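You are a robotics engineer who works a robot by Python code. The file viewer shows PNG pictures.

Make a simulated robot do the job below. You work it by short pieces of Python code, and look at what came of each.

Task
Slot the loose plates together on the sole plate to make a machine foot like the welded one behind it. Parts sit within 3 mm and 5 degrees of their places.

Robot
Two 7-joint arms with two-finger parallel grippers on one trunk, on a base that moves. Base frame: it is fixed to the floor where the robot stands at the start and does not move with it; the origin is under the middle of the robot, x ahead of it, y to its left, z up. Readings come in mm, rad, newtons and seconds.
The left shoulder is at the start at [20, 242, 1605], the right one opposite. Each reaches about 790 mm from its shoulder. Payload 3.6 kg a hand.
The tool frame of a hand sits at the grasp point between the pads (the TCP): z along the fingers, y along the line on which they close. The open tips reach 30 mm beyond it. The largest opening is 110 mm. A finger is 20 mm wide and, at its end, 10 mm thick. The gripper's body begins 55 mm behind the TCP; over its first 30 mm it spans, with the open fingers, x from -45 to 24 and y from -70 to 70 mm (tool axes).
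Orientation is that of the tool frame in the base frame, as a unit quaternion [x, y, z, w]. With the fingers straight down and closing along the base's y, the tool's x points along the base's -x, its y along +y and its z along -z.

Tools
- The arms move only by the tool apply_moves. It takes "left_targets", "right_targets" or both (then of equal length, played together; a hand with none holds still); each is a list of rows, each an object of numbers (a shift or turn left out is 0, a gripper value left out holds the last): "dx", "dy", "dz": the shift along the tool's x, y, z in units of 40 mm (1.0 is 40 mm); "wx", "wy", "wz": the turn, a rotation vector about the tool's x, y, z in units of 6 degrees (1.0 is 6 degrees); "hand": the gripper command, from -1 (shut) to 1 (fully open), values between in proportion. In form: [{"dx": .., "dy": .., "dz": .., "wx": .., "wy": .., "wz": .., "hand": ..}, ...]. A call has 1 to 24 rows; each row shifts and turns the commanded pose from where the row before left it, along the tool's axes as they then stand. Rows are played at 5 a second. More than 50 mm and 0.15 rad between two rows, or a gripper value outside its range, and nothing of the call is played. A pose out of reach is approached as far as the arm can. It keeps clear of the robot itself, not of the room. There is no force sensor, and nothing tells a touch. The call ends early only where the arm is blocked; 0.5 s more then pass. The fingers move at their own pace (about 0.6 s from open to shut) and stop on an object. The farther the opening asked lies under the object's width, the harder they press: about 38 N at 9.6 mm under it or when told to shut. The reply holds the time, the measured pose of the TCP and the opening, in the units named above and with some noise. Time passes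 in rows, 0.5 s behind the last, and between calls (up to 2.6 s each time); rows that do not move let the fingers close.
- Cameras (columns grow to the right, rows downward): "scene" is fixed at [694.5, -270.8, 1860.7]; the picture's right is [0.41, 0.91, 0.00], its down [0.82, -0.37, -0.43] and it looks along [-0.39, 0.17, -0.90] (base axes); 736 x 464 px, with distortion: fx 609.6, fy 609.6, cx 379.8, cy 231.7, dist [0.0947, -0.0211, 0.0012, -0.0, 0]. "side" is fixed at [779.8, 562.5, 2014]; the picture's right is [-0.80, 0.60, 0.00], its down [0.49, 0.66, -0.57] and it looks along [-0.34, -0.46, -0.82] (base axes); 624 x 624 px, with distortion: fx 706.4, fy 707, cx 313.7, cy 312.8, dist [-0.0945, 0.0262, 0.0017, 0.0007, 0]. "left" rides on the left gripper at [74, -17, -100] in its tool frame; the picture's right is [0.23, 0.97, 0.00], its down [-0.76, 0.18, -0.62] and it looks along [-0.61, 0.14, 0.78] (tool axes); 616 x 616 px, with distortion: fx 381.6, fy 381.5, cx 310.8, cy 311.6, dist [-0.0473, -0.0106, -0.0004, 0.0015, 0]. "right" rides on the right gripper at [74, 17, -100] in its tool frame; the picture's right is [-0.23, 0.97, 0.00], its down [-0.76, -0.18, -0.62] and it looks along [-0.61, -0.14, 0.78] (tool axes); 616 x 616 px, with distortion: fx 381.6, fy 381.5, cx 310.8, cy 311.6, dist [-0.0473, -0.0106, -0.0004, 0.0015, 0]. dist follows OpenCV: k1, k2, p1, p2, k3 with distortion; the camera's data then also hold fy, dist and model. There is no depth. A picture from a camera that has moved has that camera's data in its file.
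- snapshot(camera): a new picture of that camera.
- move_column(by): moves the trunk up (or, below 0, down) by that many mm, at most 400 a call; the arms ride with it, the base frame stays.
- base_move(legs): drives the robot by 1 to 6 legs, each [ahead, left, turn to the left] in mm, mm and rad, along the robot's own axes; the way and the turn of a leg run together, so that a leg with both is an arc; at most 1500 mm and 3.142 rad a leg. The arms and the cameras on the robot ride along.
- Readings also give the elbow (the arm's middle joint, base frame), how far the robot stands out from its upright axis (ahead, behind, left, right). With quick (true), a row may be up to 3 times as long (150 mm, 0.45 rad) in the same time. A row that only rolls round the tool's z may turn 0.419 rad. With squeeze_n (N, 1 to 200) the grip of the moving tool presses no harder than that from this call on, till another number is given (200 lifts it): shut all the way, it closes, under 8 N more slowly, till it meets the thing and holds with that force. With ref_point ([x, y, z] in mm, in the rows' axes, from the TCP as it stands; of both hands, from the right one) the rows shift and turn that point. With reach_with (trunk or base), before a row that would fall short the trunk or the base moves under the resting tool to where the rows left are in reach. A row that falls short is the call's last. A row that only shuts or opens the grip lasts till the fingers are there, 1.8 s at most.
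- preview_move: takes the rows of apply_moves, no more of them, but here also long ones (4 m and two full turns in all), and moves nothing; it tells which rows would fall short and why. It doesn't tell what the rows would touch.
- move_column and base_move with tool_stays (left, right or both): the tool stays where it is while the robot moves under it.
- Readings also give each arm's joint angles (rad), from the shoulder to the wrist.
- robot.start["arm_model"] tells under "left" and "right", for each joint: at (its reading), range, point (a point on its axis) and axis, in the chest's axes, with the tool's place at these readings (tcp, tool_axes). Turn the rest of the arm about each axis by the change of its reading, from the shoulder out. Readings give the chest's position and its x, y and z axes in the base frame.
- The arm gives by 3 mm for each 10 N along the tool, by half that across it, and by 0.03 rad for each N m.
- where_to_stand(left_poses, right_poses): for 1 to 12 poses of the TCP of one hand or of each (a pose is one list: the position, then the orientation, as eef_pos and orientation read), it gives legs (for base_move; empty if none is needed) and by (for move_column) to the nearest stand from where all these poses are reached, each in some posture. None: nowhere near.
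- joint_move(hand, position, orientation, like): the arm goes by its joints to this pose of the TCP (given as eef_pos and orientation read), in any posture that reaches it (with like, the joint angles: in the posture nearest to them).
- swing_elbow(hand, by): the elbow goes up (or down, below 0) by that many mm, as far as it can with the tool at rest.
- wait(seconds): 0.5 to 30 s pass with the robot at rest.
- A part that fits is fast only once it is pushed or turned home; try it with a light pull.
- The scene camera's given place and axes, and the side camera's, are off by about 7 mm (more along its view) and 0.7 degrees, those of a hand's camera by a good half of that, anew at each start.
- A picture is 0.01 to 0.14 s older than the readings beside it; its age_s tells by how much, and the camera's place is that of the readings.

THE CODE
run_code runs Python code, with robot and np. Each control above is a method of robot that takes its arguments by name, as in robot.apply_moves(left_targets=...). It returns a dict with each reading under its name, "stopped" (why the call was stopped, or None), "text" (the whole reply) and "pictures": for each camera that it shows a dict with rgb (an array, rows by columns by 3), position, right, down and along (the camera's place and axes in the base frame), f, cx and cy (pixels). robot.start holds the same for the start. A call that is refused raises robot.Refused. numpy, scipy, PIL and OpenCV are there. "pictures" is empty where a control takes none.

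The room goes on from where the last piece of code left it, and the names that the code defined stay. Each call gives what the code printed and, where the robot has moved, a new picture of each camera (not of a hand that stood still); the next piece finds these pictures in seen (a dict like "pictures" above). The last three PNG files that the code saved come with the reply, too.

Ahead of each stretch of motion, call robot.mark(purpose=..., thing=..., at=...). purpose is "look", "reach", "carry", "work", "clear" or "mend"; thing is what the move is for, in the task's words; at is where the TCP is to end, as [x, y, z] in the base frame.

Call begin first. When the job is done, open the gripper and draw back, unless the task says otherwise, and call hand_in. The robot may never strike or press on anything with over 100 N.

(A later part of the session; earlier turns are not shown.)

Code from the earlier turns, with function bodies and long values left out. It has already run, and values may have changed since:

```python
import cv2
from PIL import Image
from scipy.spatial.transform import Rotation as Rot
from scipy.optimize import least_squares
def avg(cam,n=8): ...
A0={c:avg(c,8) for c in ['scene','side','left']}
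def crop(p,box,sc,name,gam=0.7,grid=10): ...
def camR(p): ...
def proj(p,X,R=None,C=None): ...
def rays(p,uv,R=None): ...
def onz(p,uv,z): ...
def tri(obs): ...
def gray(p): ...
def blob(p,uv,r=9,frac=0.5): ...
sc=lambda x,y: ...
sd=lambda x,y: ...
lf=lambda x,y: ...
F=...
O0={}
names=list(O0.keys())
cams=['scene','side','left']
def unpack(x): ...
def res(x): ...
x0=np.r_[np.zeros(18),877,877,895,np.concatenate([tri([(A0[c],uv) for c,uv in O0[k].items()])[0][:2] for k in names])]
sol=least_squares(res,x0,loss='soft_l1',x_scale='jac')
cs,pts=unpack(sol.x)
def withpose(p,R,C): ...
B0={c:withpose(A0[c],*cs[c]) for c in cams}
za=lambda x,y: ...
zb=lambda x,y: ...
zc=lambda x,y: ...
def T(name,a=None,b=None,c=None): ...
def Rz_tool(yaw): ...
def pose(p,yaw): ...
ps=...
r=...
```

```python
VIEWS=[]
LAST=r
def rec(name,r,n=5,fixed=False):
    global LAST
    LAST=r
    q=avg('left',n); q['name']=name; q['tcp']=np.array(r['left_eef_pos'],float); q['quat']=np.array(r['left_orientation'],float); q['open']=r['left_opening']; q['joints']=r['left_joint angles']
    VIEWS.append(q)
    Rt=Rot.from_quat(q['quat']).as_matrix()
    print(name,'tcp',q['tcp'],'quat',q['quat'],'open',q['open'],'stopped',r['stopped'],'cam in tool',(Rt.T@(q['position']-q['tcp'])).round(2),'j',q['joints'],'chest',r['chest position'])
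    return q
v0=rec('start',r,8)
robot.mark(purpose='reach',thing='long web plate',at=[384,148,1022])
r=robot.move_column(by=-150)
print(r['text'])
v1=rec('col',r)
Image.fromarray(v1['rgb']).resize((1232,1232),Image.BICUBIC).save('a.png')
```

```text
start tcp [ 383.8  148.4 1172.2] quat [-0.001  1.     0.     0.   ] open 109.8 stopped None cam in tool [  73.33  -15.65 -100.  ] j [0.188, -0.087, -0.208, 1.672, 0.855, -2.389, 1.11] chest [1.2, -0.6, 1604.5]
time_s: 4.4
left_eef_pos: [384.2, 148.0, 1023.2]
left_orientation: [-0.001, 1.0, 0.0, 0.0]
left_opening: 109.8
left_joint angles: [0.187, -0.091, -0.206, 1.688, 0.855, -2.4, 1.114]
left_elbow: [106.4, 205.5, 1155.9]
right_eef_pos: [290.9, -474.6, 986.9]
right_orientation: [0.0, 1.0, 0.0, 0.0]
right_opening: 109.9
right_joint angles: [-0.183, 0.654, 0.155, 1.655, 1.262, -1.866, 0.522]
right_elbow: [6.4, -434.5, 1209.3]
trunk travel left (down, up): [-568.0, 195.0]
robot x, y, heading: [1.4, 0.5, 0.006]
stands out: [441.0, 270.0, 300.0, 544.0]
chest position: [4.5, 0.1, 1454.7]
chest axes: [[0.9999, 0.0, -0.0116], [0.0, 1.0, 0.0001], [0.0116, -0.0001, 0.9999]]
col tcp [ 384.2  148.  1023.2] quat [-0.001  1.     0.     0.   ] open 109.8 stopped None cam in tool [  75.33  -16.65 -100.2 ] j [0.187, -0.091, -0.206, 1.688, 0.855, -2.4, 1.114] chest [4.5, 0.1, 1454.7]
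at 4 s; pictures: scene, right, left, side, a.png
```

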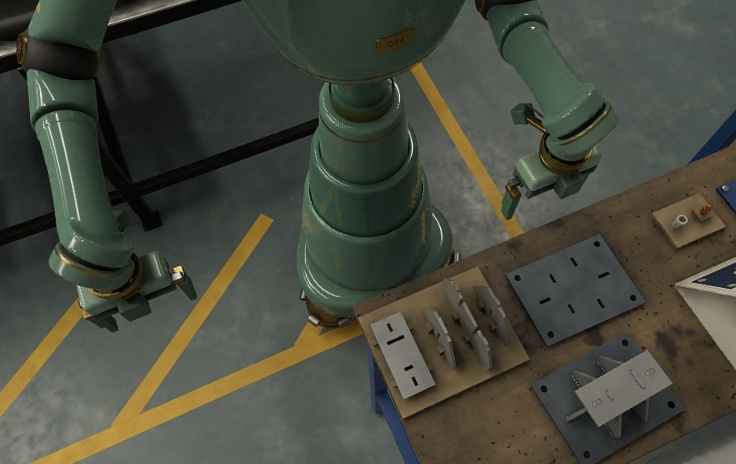

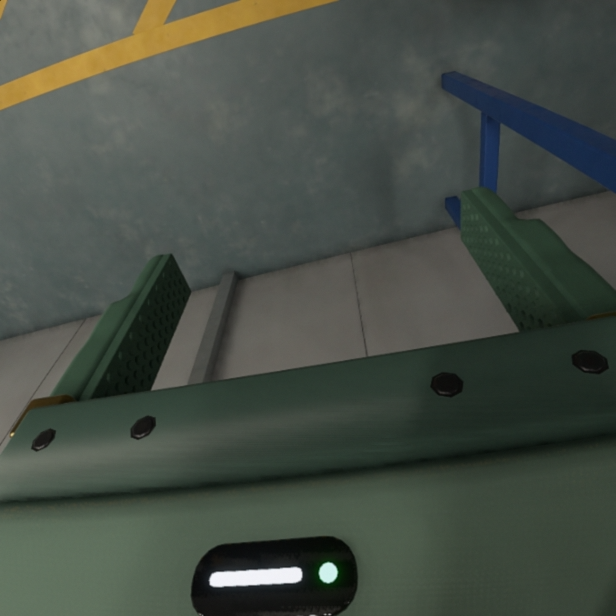

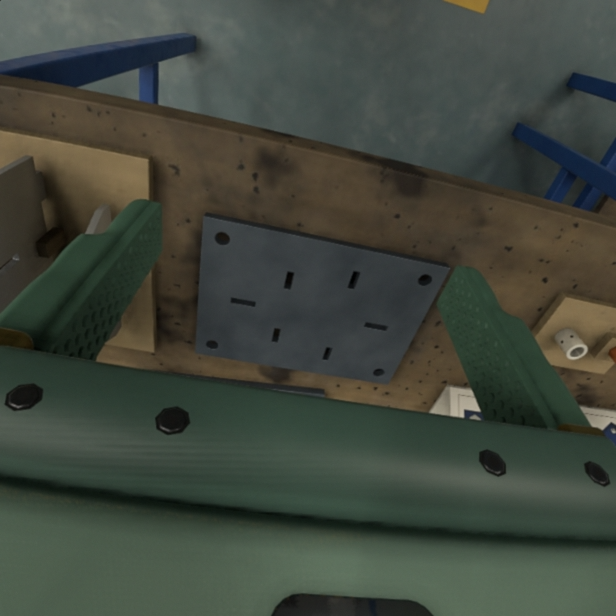

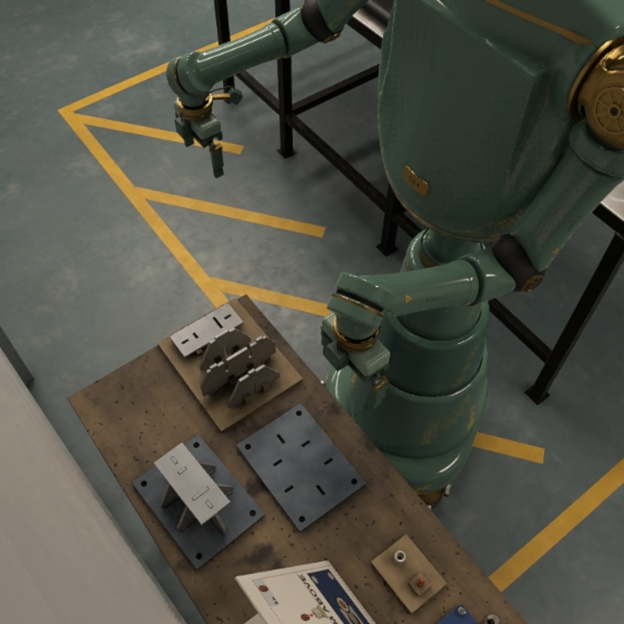

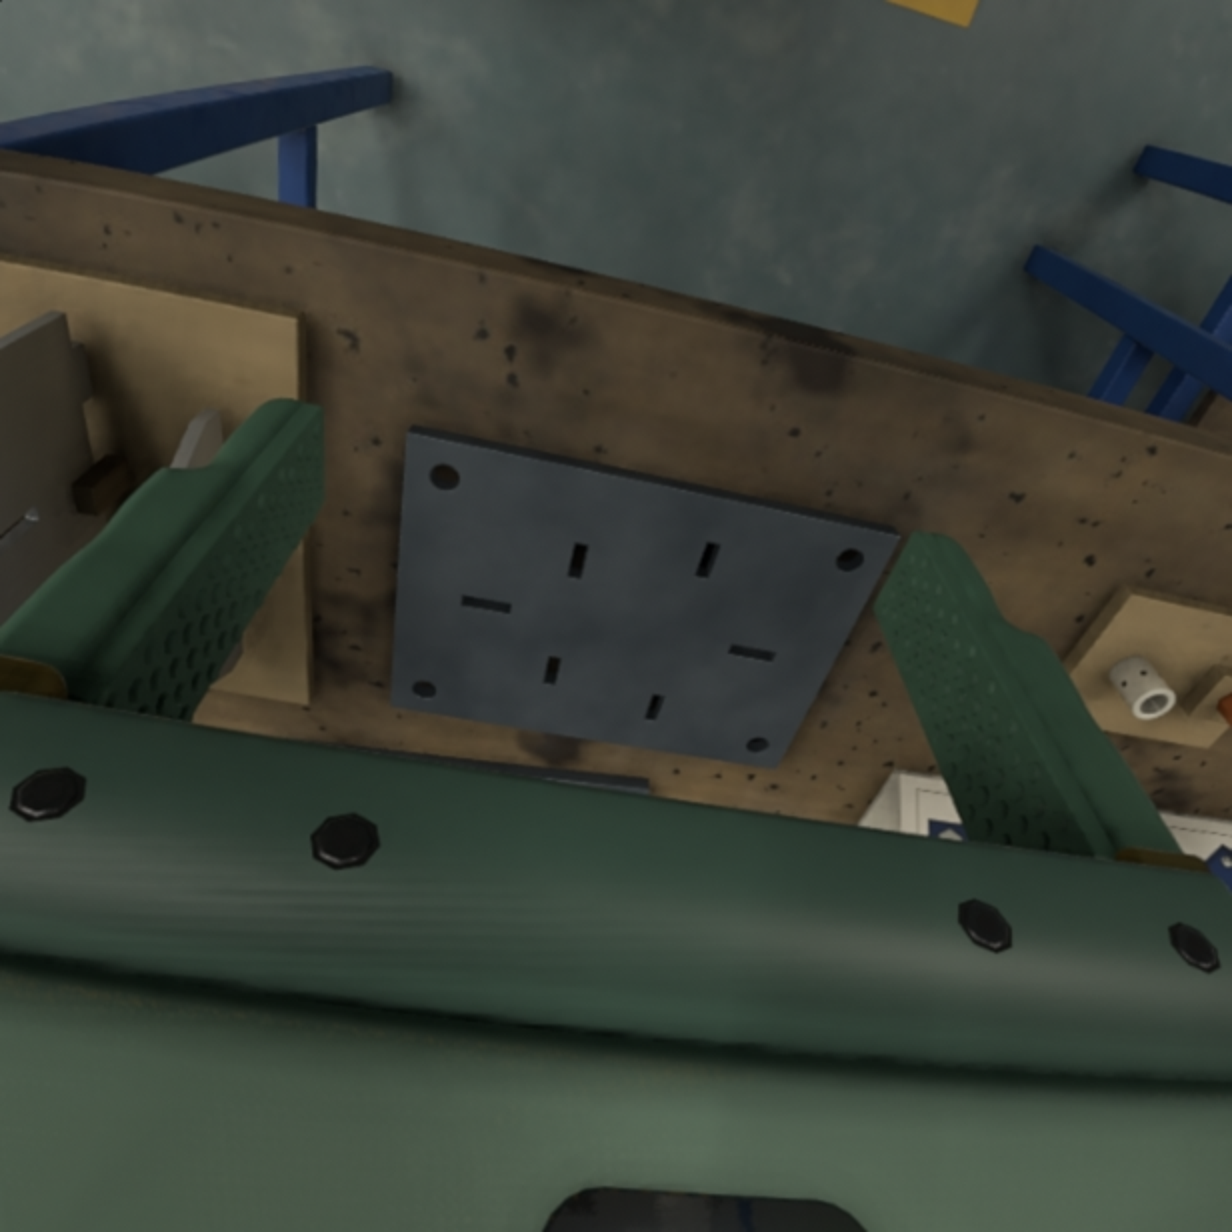

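```python
print(v1['position'],camR(v1))
print('table foot',onz(v1,[(196,36),(196,50)],0),onz(v0,[(209,34),(209,48)],0))
solek=[n for n in names if n[0] in 'hwr']
def detect(v,keys,r=14,pp=None):
    o={}
    for n in keys:
        uv=proj(v if pp is None else pp,pts[n])[0]
        o[n]=blob(v,uv,r)
    return o
def pnp(v,o,P3=None):
    P3=pts if P3 is None else P3
    X=np.array([P3[n] for n in o]); U=np.array([o[n] for n in o])
    def f(d): return (proj(v,X,Rot.from_rotvec(d[3:]).as_matrix()@camR(v),v['position']+d[:3])-U).ravel()
    s=least_squares(f,np.zeros(6),x_scale=[1,1,1,.003,.003,.003]); return s.x,np.sqrt(np.mean(s.fun**2))
v1['obs']=detect(v1,solek); v0['obs']=detect(v0,solek)
for v in (v0,v1): print(pnp(v,v['obs']))
crop(v1,(185,200,455,390),5,'a.png',gam=.6)
crop(v1,(60,185,200,370),7,'b.png',gam=.6)
crop(v1,(425,255,600,440),7,'c.png',gam=.6)
```

```text
[ 308.9  131.2 1123.4] [[-0.22525219  0.97429979  0.00116699]
 [ 0.76245807  0.17552973  0.62277364]
 [ 0.60656339  0.1411709  -0.78240119]]
table foot [[ 404.07649228 -134.44991981    0.        ]
 [ 434.27307112 -132.26387051    0.        ]] [[ 409.60398439 -133.80957148    0.        ]
 [ 443.48126571 -130.62059461    0.        ]]
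(array([-0.78965144, -0.43529884,  0.84864421, -0.00569325,  0.00155858,
       -0.00241871]), np.float64(0.04164890670640854))
(array([ 3.54179830e-01,  1.48449468e+00,  3.04442562e-01, -1.45026863e-03,
        1.97358837e-03,  3.34696635e-03]), np.float64(0.10322478396834468))
at 4 s; pictures: a.png, b.png, c.png
```

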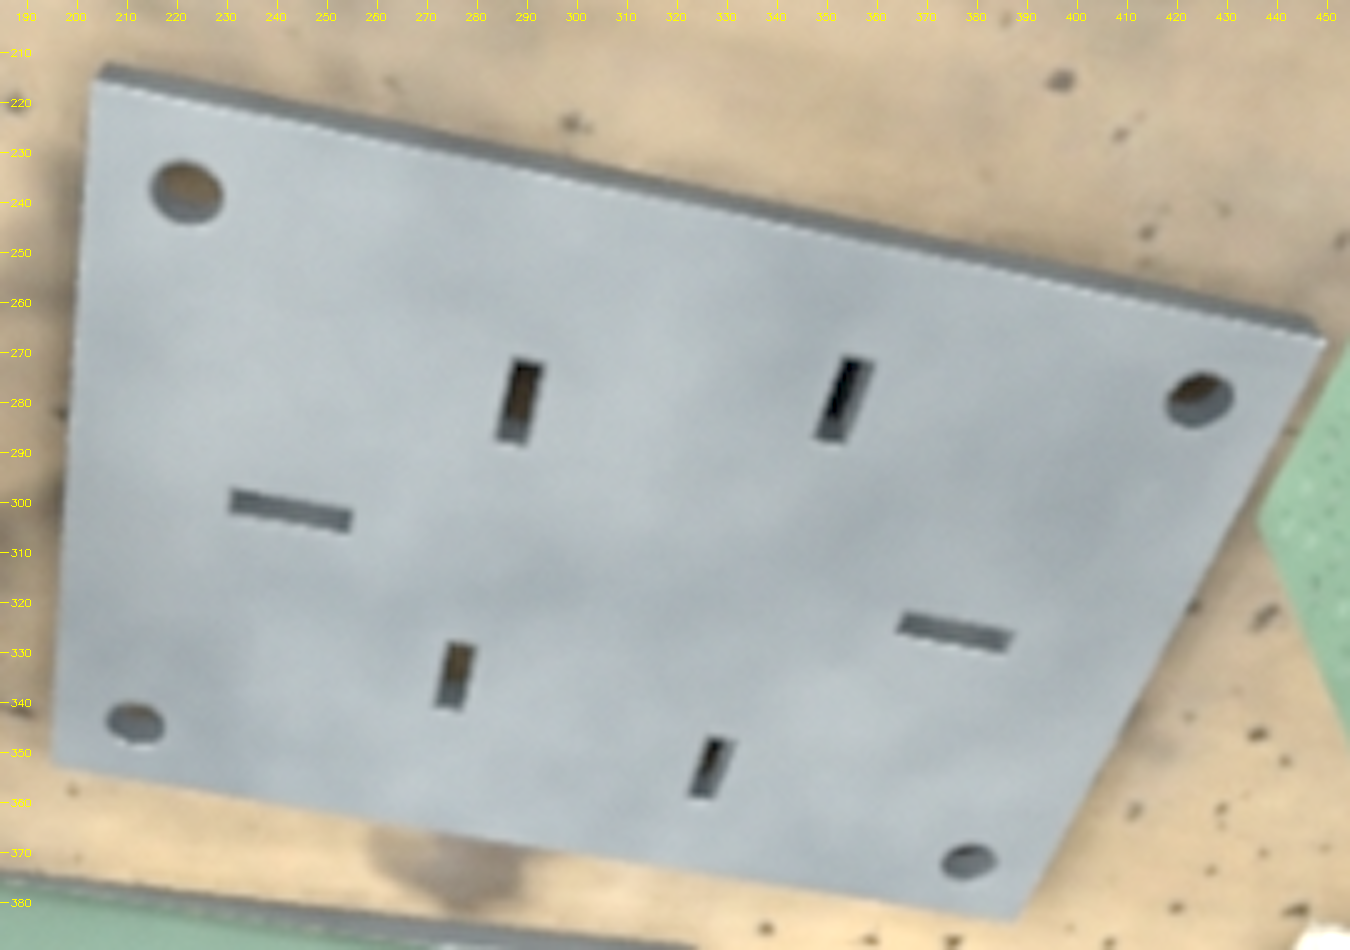

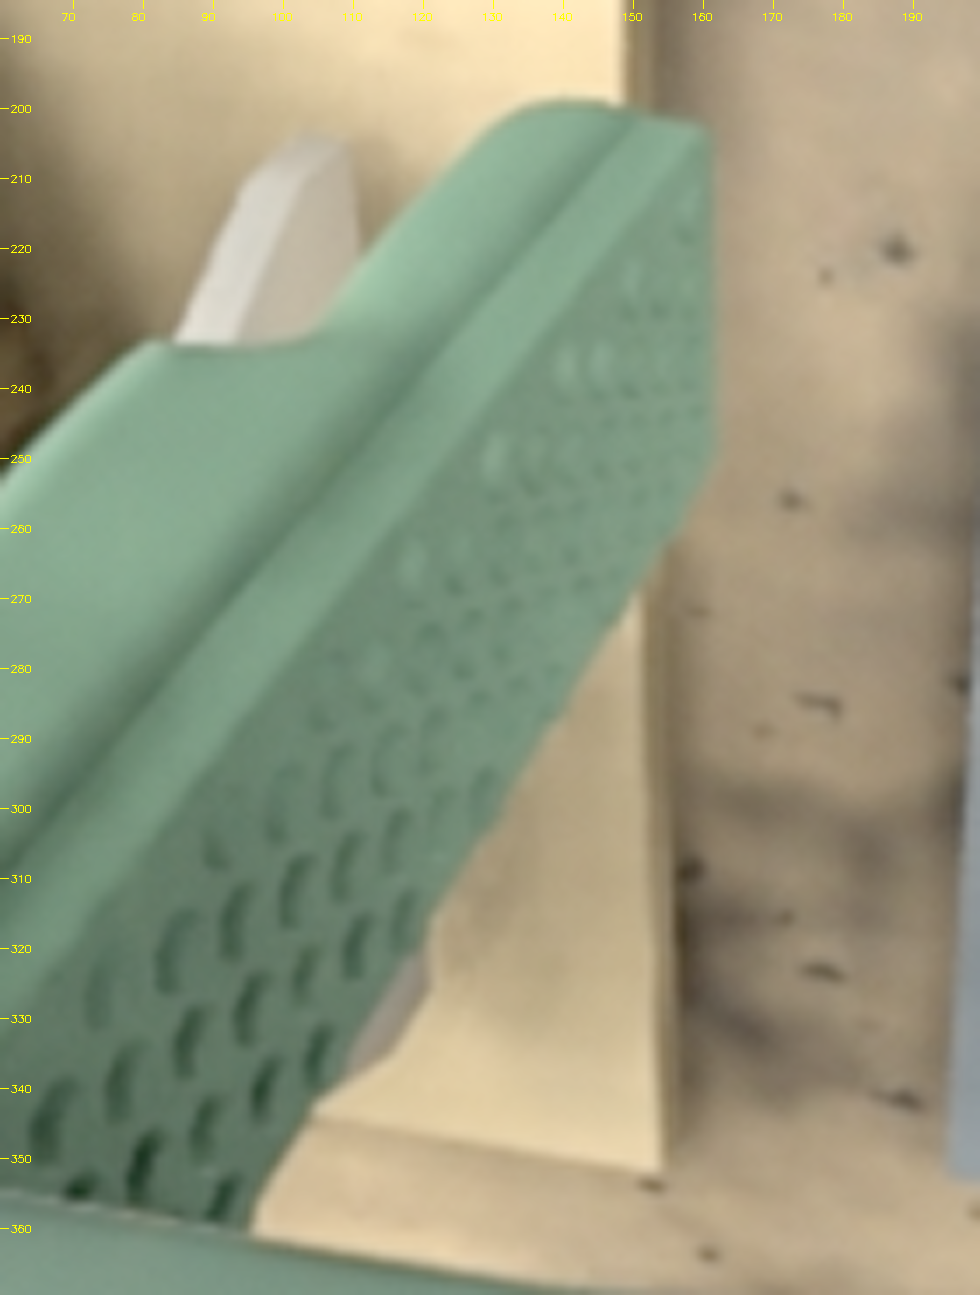

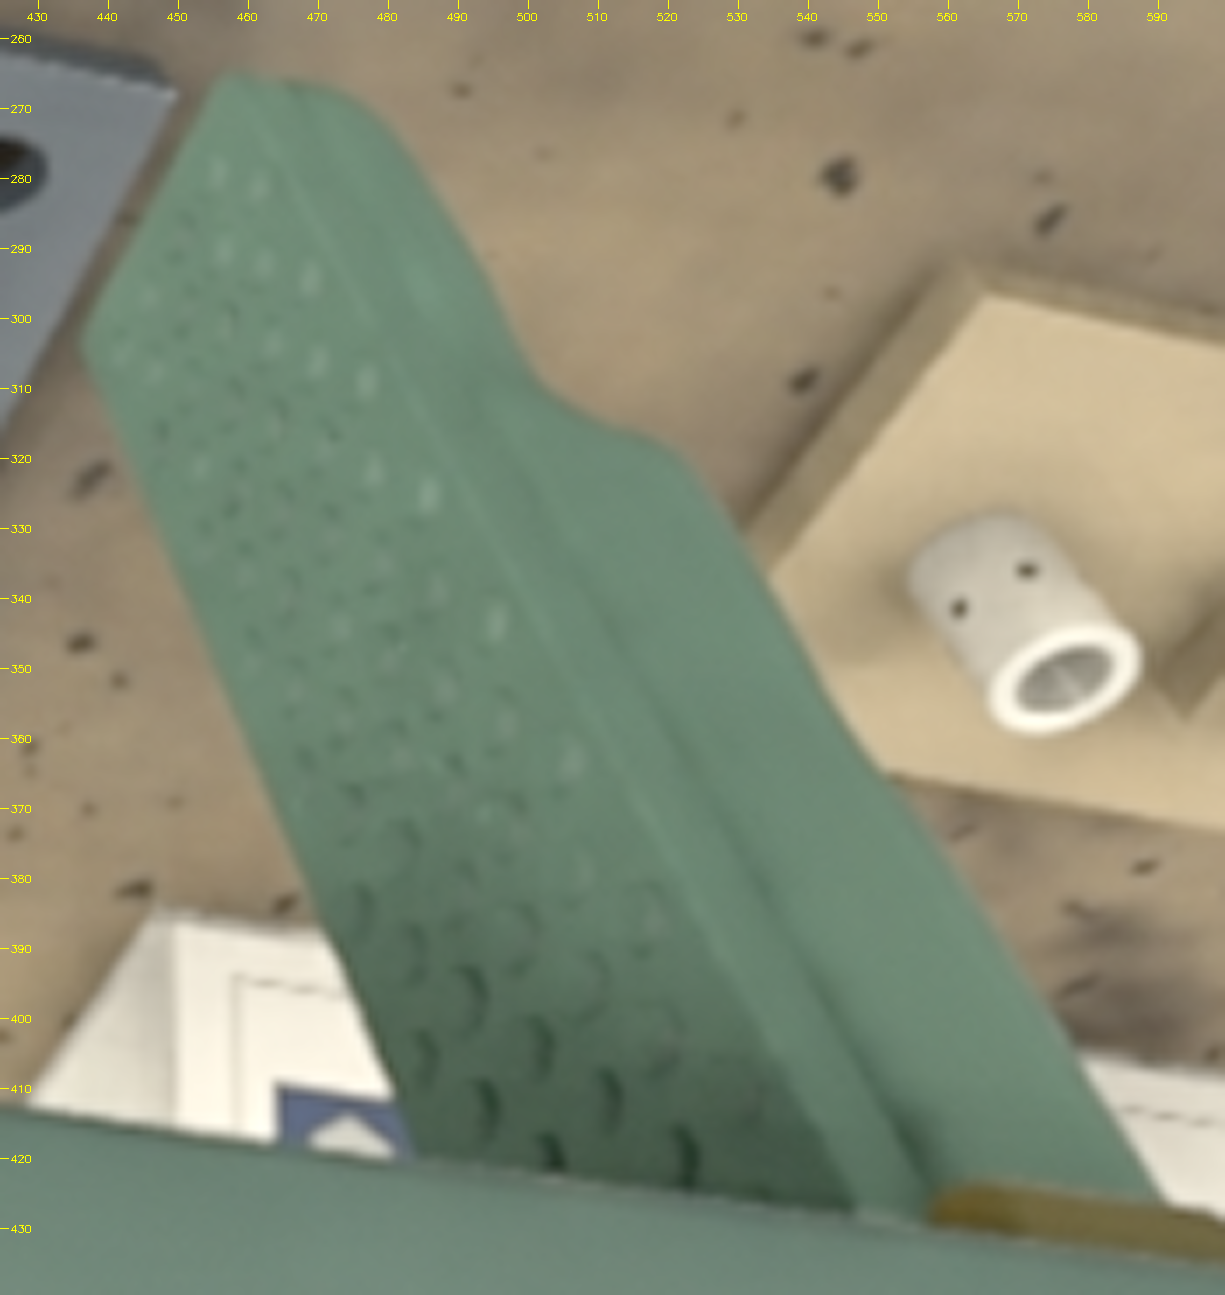

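```python
robot.mark(purpose='reach',thing='long web plate',at=[454,-28,1023])
r=robot.base_move(legs=[[70,-176,0]])
print(r['text'])
v2=rec('base',r,8)
crop(v2,(0,0,616,440),2.3,'a.png',gam=.7,grid=20)
```

```text
time_s: 7.0
left_eef_pos: [451.5, -27.3, 1022.5]
left_orientation: [-0.003, 1.0, -0.001, 0.0]
left_opening: 109.8
left_joint angles: [0.206, -0.009, -0.286, 1.688, 0.956, -2.398, 1.206]
left_elbow: [182.4, 50.9, 1154.1]
right_eef_pos: [362.2, -649.1, 986.9]
right_orientation: [-0.001, 1.0, -0.001, 0.0]
right_opening: 109.9
right_joint angles: [-0.182, 0.653, 0.155, 1.651, 1.26, -1.862, 0.518]
right_elbow: [79.2, -611.9, 1210.3]
trunk travel left (down, up): [-568.0, 195.0]
robot x, y, heading: [71.0, -178.7, 0.001]
stands out: [439.0, 320.0, 302.0, 542.0]
chest position: [75.0, -176.7, 1455.7]
chest axes: [[0.9999, 0.0038, -0.011], [-0.0038, 1.0, -0.0018], [0.011, 0.0018, 0.9999]]
base tcp [ 451.5  -27.3 1022.5] quat [-0.003  1.    -0.001  0.   ] open 109.8 stopped None cam in tool [  71.    -16.58 -100.67] j [0.206, -0.009, -0.286, 1.688, 0.956, -2.398, 1.206] chest [75.0, -176.7, 1455.7]
at 7 s; pictures: scene, right, left, side, a.png
```

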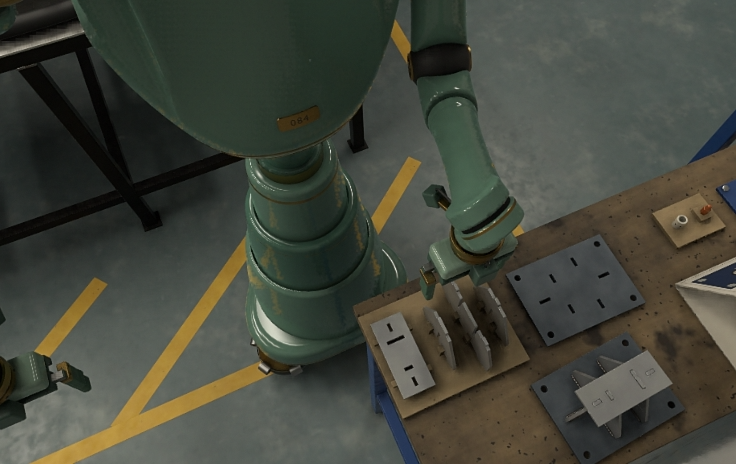

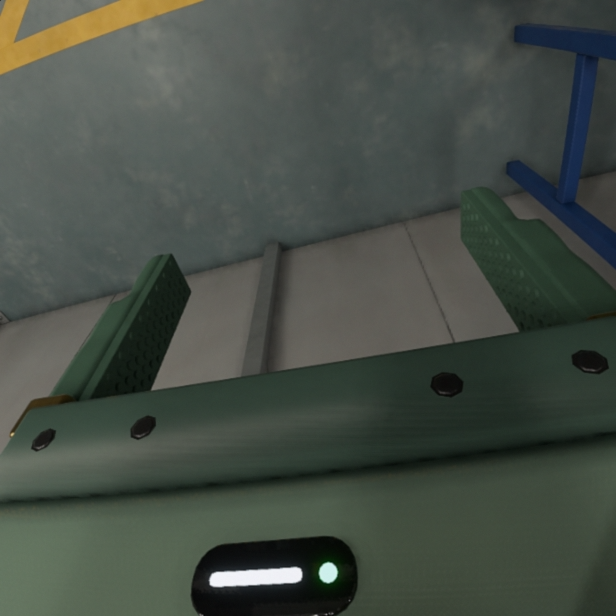

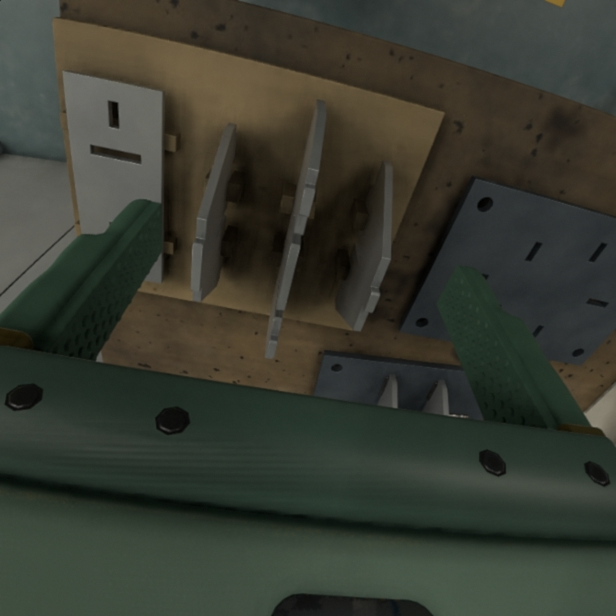

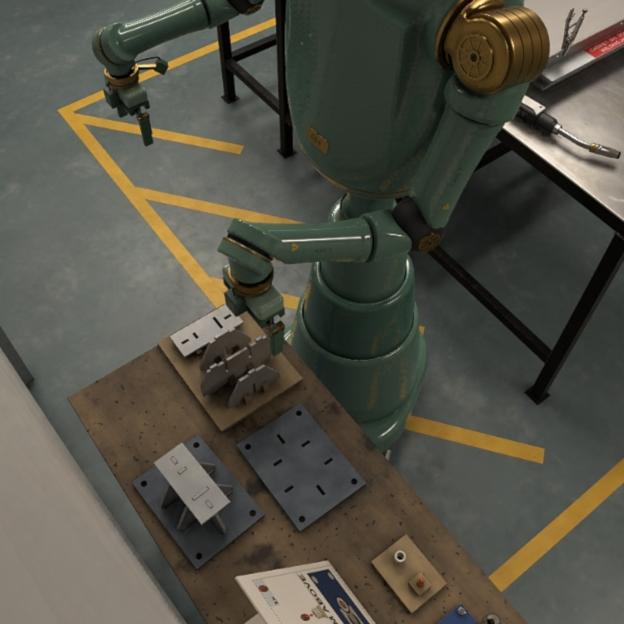

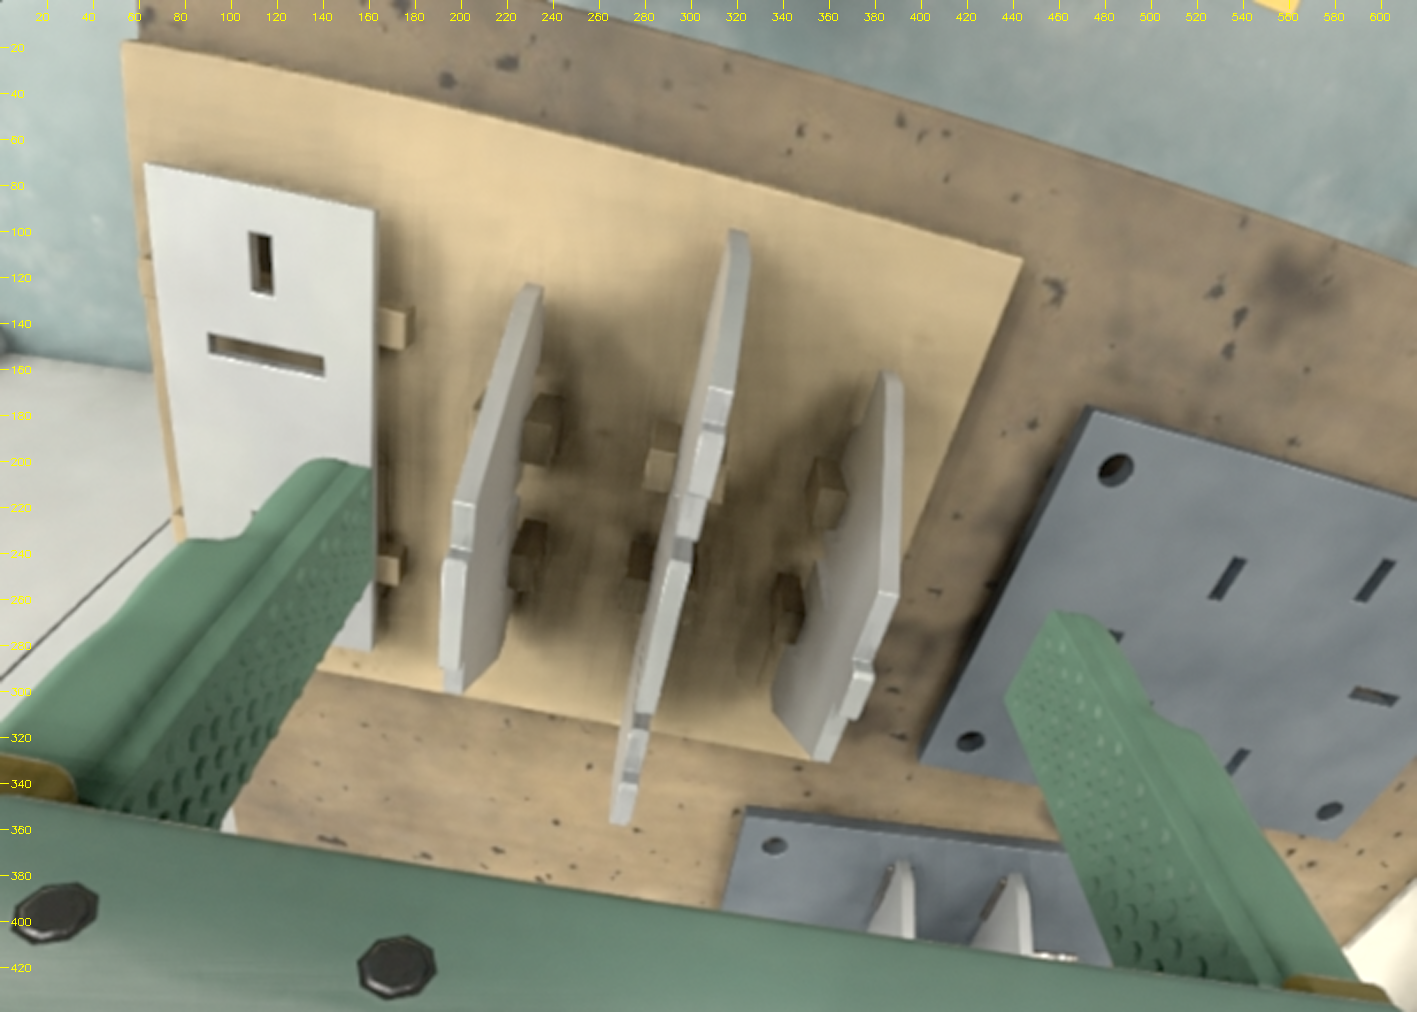

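```python
crop(v2,(180,90,400,370),5,'a.png',gam=.7)
def prism(poly,t,holes=()):  # local: poly in (a,b), thickness along c, centred
    return dict(loops=[np.array(poly,float)]+[np.array(h,float) for h in holes],t=t)
def rect(cx,cy,a,b): return [(cx-a/2,cy-b/2),(cx+a/2,cy-b/2),(cx+a/2,cy+b/2),(cx-a/2,cy+b/2)]
def circ(cx,cy,r,n=16): return [(cx+r*np.cos(2*np.pi*i/n),cy+r*np.sin(2*np.pi*i/n)) for i in range(n)]
D=dict(t=5.0,H=68.0,tt=5.3,tb=7.0,wL=74.,wh=32.,wT=61.,wtu=47.7,wtw=14.,wbu=57.4,wbw=16.,su=24.8,sw=6.5,sd=34.,
       rL=55.,rh=10.,rT=26.,aw=30.,bw=13.,abu=41.5,bbu=29.7,rbw=16.,
       cL=131.,cW=55.3,ct=5.5,csw=6.5,cwl=15.5,cal=31.5,cbl=14.5,
       sL=185.,sW=135.,st=8.,ssw=6.3,swl=18.,srl=18.,hu=79.3,hv=54.5,hr=5.3)
def mirror(half): return half+[(-a,b) for a,b in half[::-1]]
def web_(D):
    H=D['H'];g=D
    half=[(g['wbu']-g['wbw']/2,0),(g['wbu']-g['wbw']/2,-g['tb']),(g['wbu']+g['wbw']/2,-g['tb']),(g['wbu']+g['wbw']/2,0),(g['wL'],0),(g['wL'],g['wh']),(g['wT'],H),
          (g['wtu']+g['wtw']/2,H),(g['wtu']+g['wtw']/2,H+g['tt']),(g['wtu']-g['wtw']/2,H+g['tt']),(g['wtu']-g['wtw']/2,H),(g['su']+g['sw']/2,H),(g['su']+g['sw']/2,H-g['sd']),(g['su']-g['sw']/2,H-g['sd']),(g['su']-g['sw']/2,H)]
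    return prism(mirror(half),g['t'])
def rib_(D,k):
    g=D;H=g['H'];bu=g[k+'bu'];w=g[k+'w']
    half=[(g['sw']/2,g['sd']),(g['sw']/2,0),(bu-g['rbw']/2,0),(bu-g['rbw']/2,-g['tb']),(bu+g['rbw']/2,-g['tb']),(bu+g['rbw']/2,0),(g['rL'],0),(g['rL'],g['rh']),(g['rT'],H),(w/2,H),(w/2,H+g['tt'])]
    return prism(mirror(half),g['t'])
def cap_(g): # a along the length; long slot at -a
    return prism(rect(0,0,g['cL'],g['cW']),g['ct'],[rect(-g['wtu'],0,g['cwl'],g['csw']),rect(g['wtu'],0,g['cwl'],g['csw']),rect(-g['su'],0,g['csw'],g['cal']),rect(g['su'],0,g['csw'],g['cbl'])])
def sole_(g): # a = x, b = y
    hs=[rect(0,s*g['wbu'],g['ssw'],g['swl']) for s in(-1,1)]+[rect(s*g['bbu'],-g['su'],g['srl'],g['ssw']) for s in(-1,1)]+[rect(s*g['abu'],g['su'],g['srl'],g['ssw']) for s in(-1,1)]
    hs+=[circ(s*g['hv'],q*g['hu'],g['hr']) for s in(-1,1) for q in(-1,1)]
    return prism(rect(0,0,g['sW'],g['sL']),g['st'],hs)
UP=np.array([[1,0,0],[0,0,-1],[0,1,0]],float) # local a->x, b->z, c->-y
def shape(name,D): return {'web':web_,'ribA':lambda d:rib_(d,'a'),'ribB':lambda d:rib_(d,'b'),'cap':cap_,'sole':sole_}[name](D)
def partpose(name,q,D):
    R=Rot.from_rotvec(q[3:]).as_matrix()
    if name in('cap','sole'):
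        th=D['ct'] if name=='cap' else D['st']
        return R,np.array(q[:3])-R[:,2]*th/2   # q = centre of the top face
    return R@UP,np.array(q[:3])-R[:,2]*D['H']   # q = centre of the top edge
def edges(pr):
    E=[];t=pr['t']/2
    for L in pr['loops']:
        n=len(L)
        for i in range(n):
            a,b=L[i],L[(i+1)%n]
            E+=[((*a,t),(*b,t)),((*a,-t),(*b,-t))]
            if n!=16: E.append(((*a,t),(*a,-t)))
    return np.array(E)
def inpoly(loops,P):
    ins=np.zeros(len(P),bool)
    for L in loops:
        a=L;b=np.roll(L,-1,0)
        c=((a[:,1][None]>P[:,1:2])!=(b[:,1][None]>P[:,1:2]))&(P[:,0:1]<(b[:,0]-a[:,0])[None]*(P[:,1:2]-a[:,1][None])/((b[:,1]-a[:,1])[None]+1e-12)+a[:,0][None])
        ins^=(c.sum(1)%2==1)
    return ins
def hidden(C,X,bodies,eps=0.08):
    hid=np.zeros(len(X),bool); dist=np.linalg.norm(X-C,axis=1); smax=1-eps/dist
    for pr,(R,t) in bodies:
        c=(C-t)@R; d=(X-t)@R-c
        for z in(pr['t']/2,-pr['t']/2):
            s=(z-c[2])/(d[:,2]+1e-12); ok=(s>0)&(s<smax)
            if ok.any(): hid[ok]|=inpoly(pr['loops'],c[:2]+d[ok,:2]*s[ok,None])
        for L in pr['loops']:
            a=L;e=np.roll(L,-1,0)-L
            den=d[:,0:1]*e[None,:,1]-d[:,1:2]*e[None,:,0]+1e-12; w=a-c[:2]
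            s=(w[:,0]*e[:,1]-w[:,1]*e[:,0])[None]/den; u=(w[None,:,0]*d[:,1:2]-w[None,:,1]*d[:,0:1])/den
            z=c[2]+s*d[:,2:3]
            hid|=((s>0)&(s<smax[:,None])&(u>0)&(u<1)&(abs(z)<pr['t']/2)).any(1)
    return hid
def overlay(v,poses,D,box,sc,name,gam=.7,R=None,C=None):
    a=crop(v,box,sc,name,gam); C=v['position'] if C is None else C
    bodies=[(shape(n,D),partpose(n,q,D)) for n,q in poses.items()]
    for pr,(Rp,t) in bodies:
        E=edges(pr)@Rp.T+t
        X=np.concatenate([np.linspace(e[0],e[1],max(3,int(np.linalg.norm(e[1]-e[0])/0.7))) for e in E])
        X=X[~hidden(C,X,bodies)]; X=X[((X-C)@(camR(v) if R is None else R)[2])>20]
        if len(X)==0: continue
        for u,w in (proj(v,X,R,C)-box[:2]+.5)*sc:
            if 0<=u<a.shape[1] and 0<=w<a.shape[0]: a[int(w),int(u)]=(255,0,0); a[int(w),min(int(u)+1,a.shape[1]-1)]=(255,0,0)
    Image.fromarray(a).save(name)
Q0=dict(sole=np.r_[505.6,177.55,873.1,0,0,0],web=np.r_[493.1,-28,951,0,0,0],ribA=np.r_[493,-75.5,951,0,0,0],ribB=np.r_[493.1,19.7,951,0,0,0],cap=np.r_[493,-141.7,889,0,0,0])
overlay(B0['left'],Q0,D,(0,95,200,270),7,'b.png')
overlay(B0['side'],Q0,D,(160,295,310,435),9,'c.png')
```

```text
at 7 s; pictures: a.png, b.png, c.png
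```

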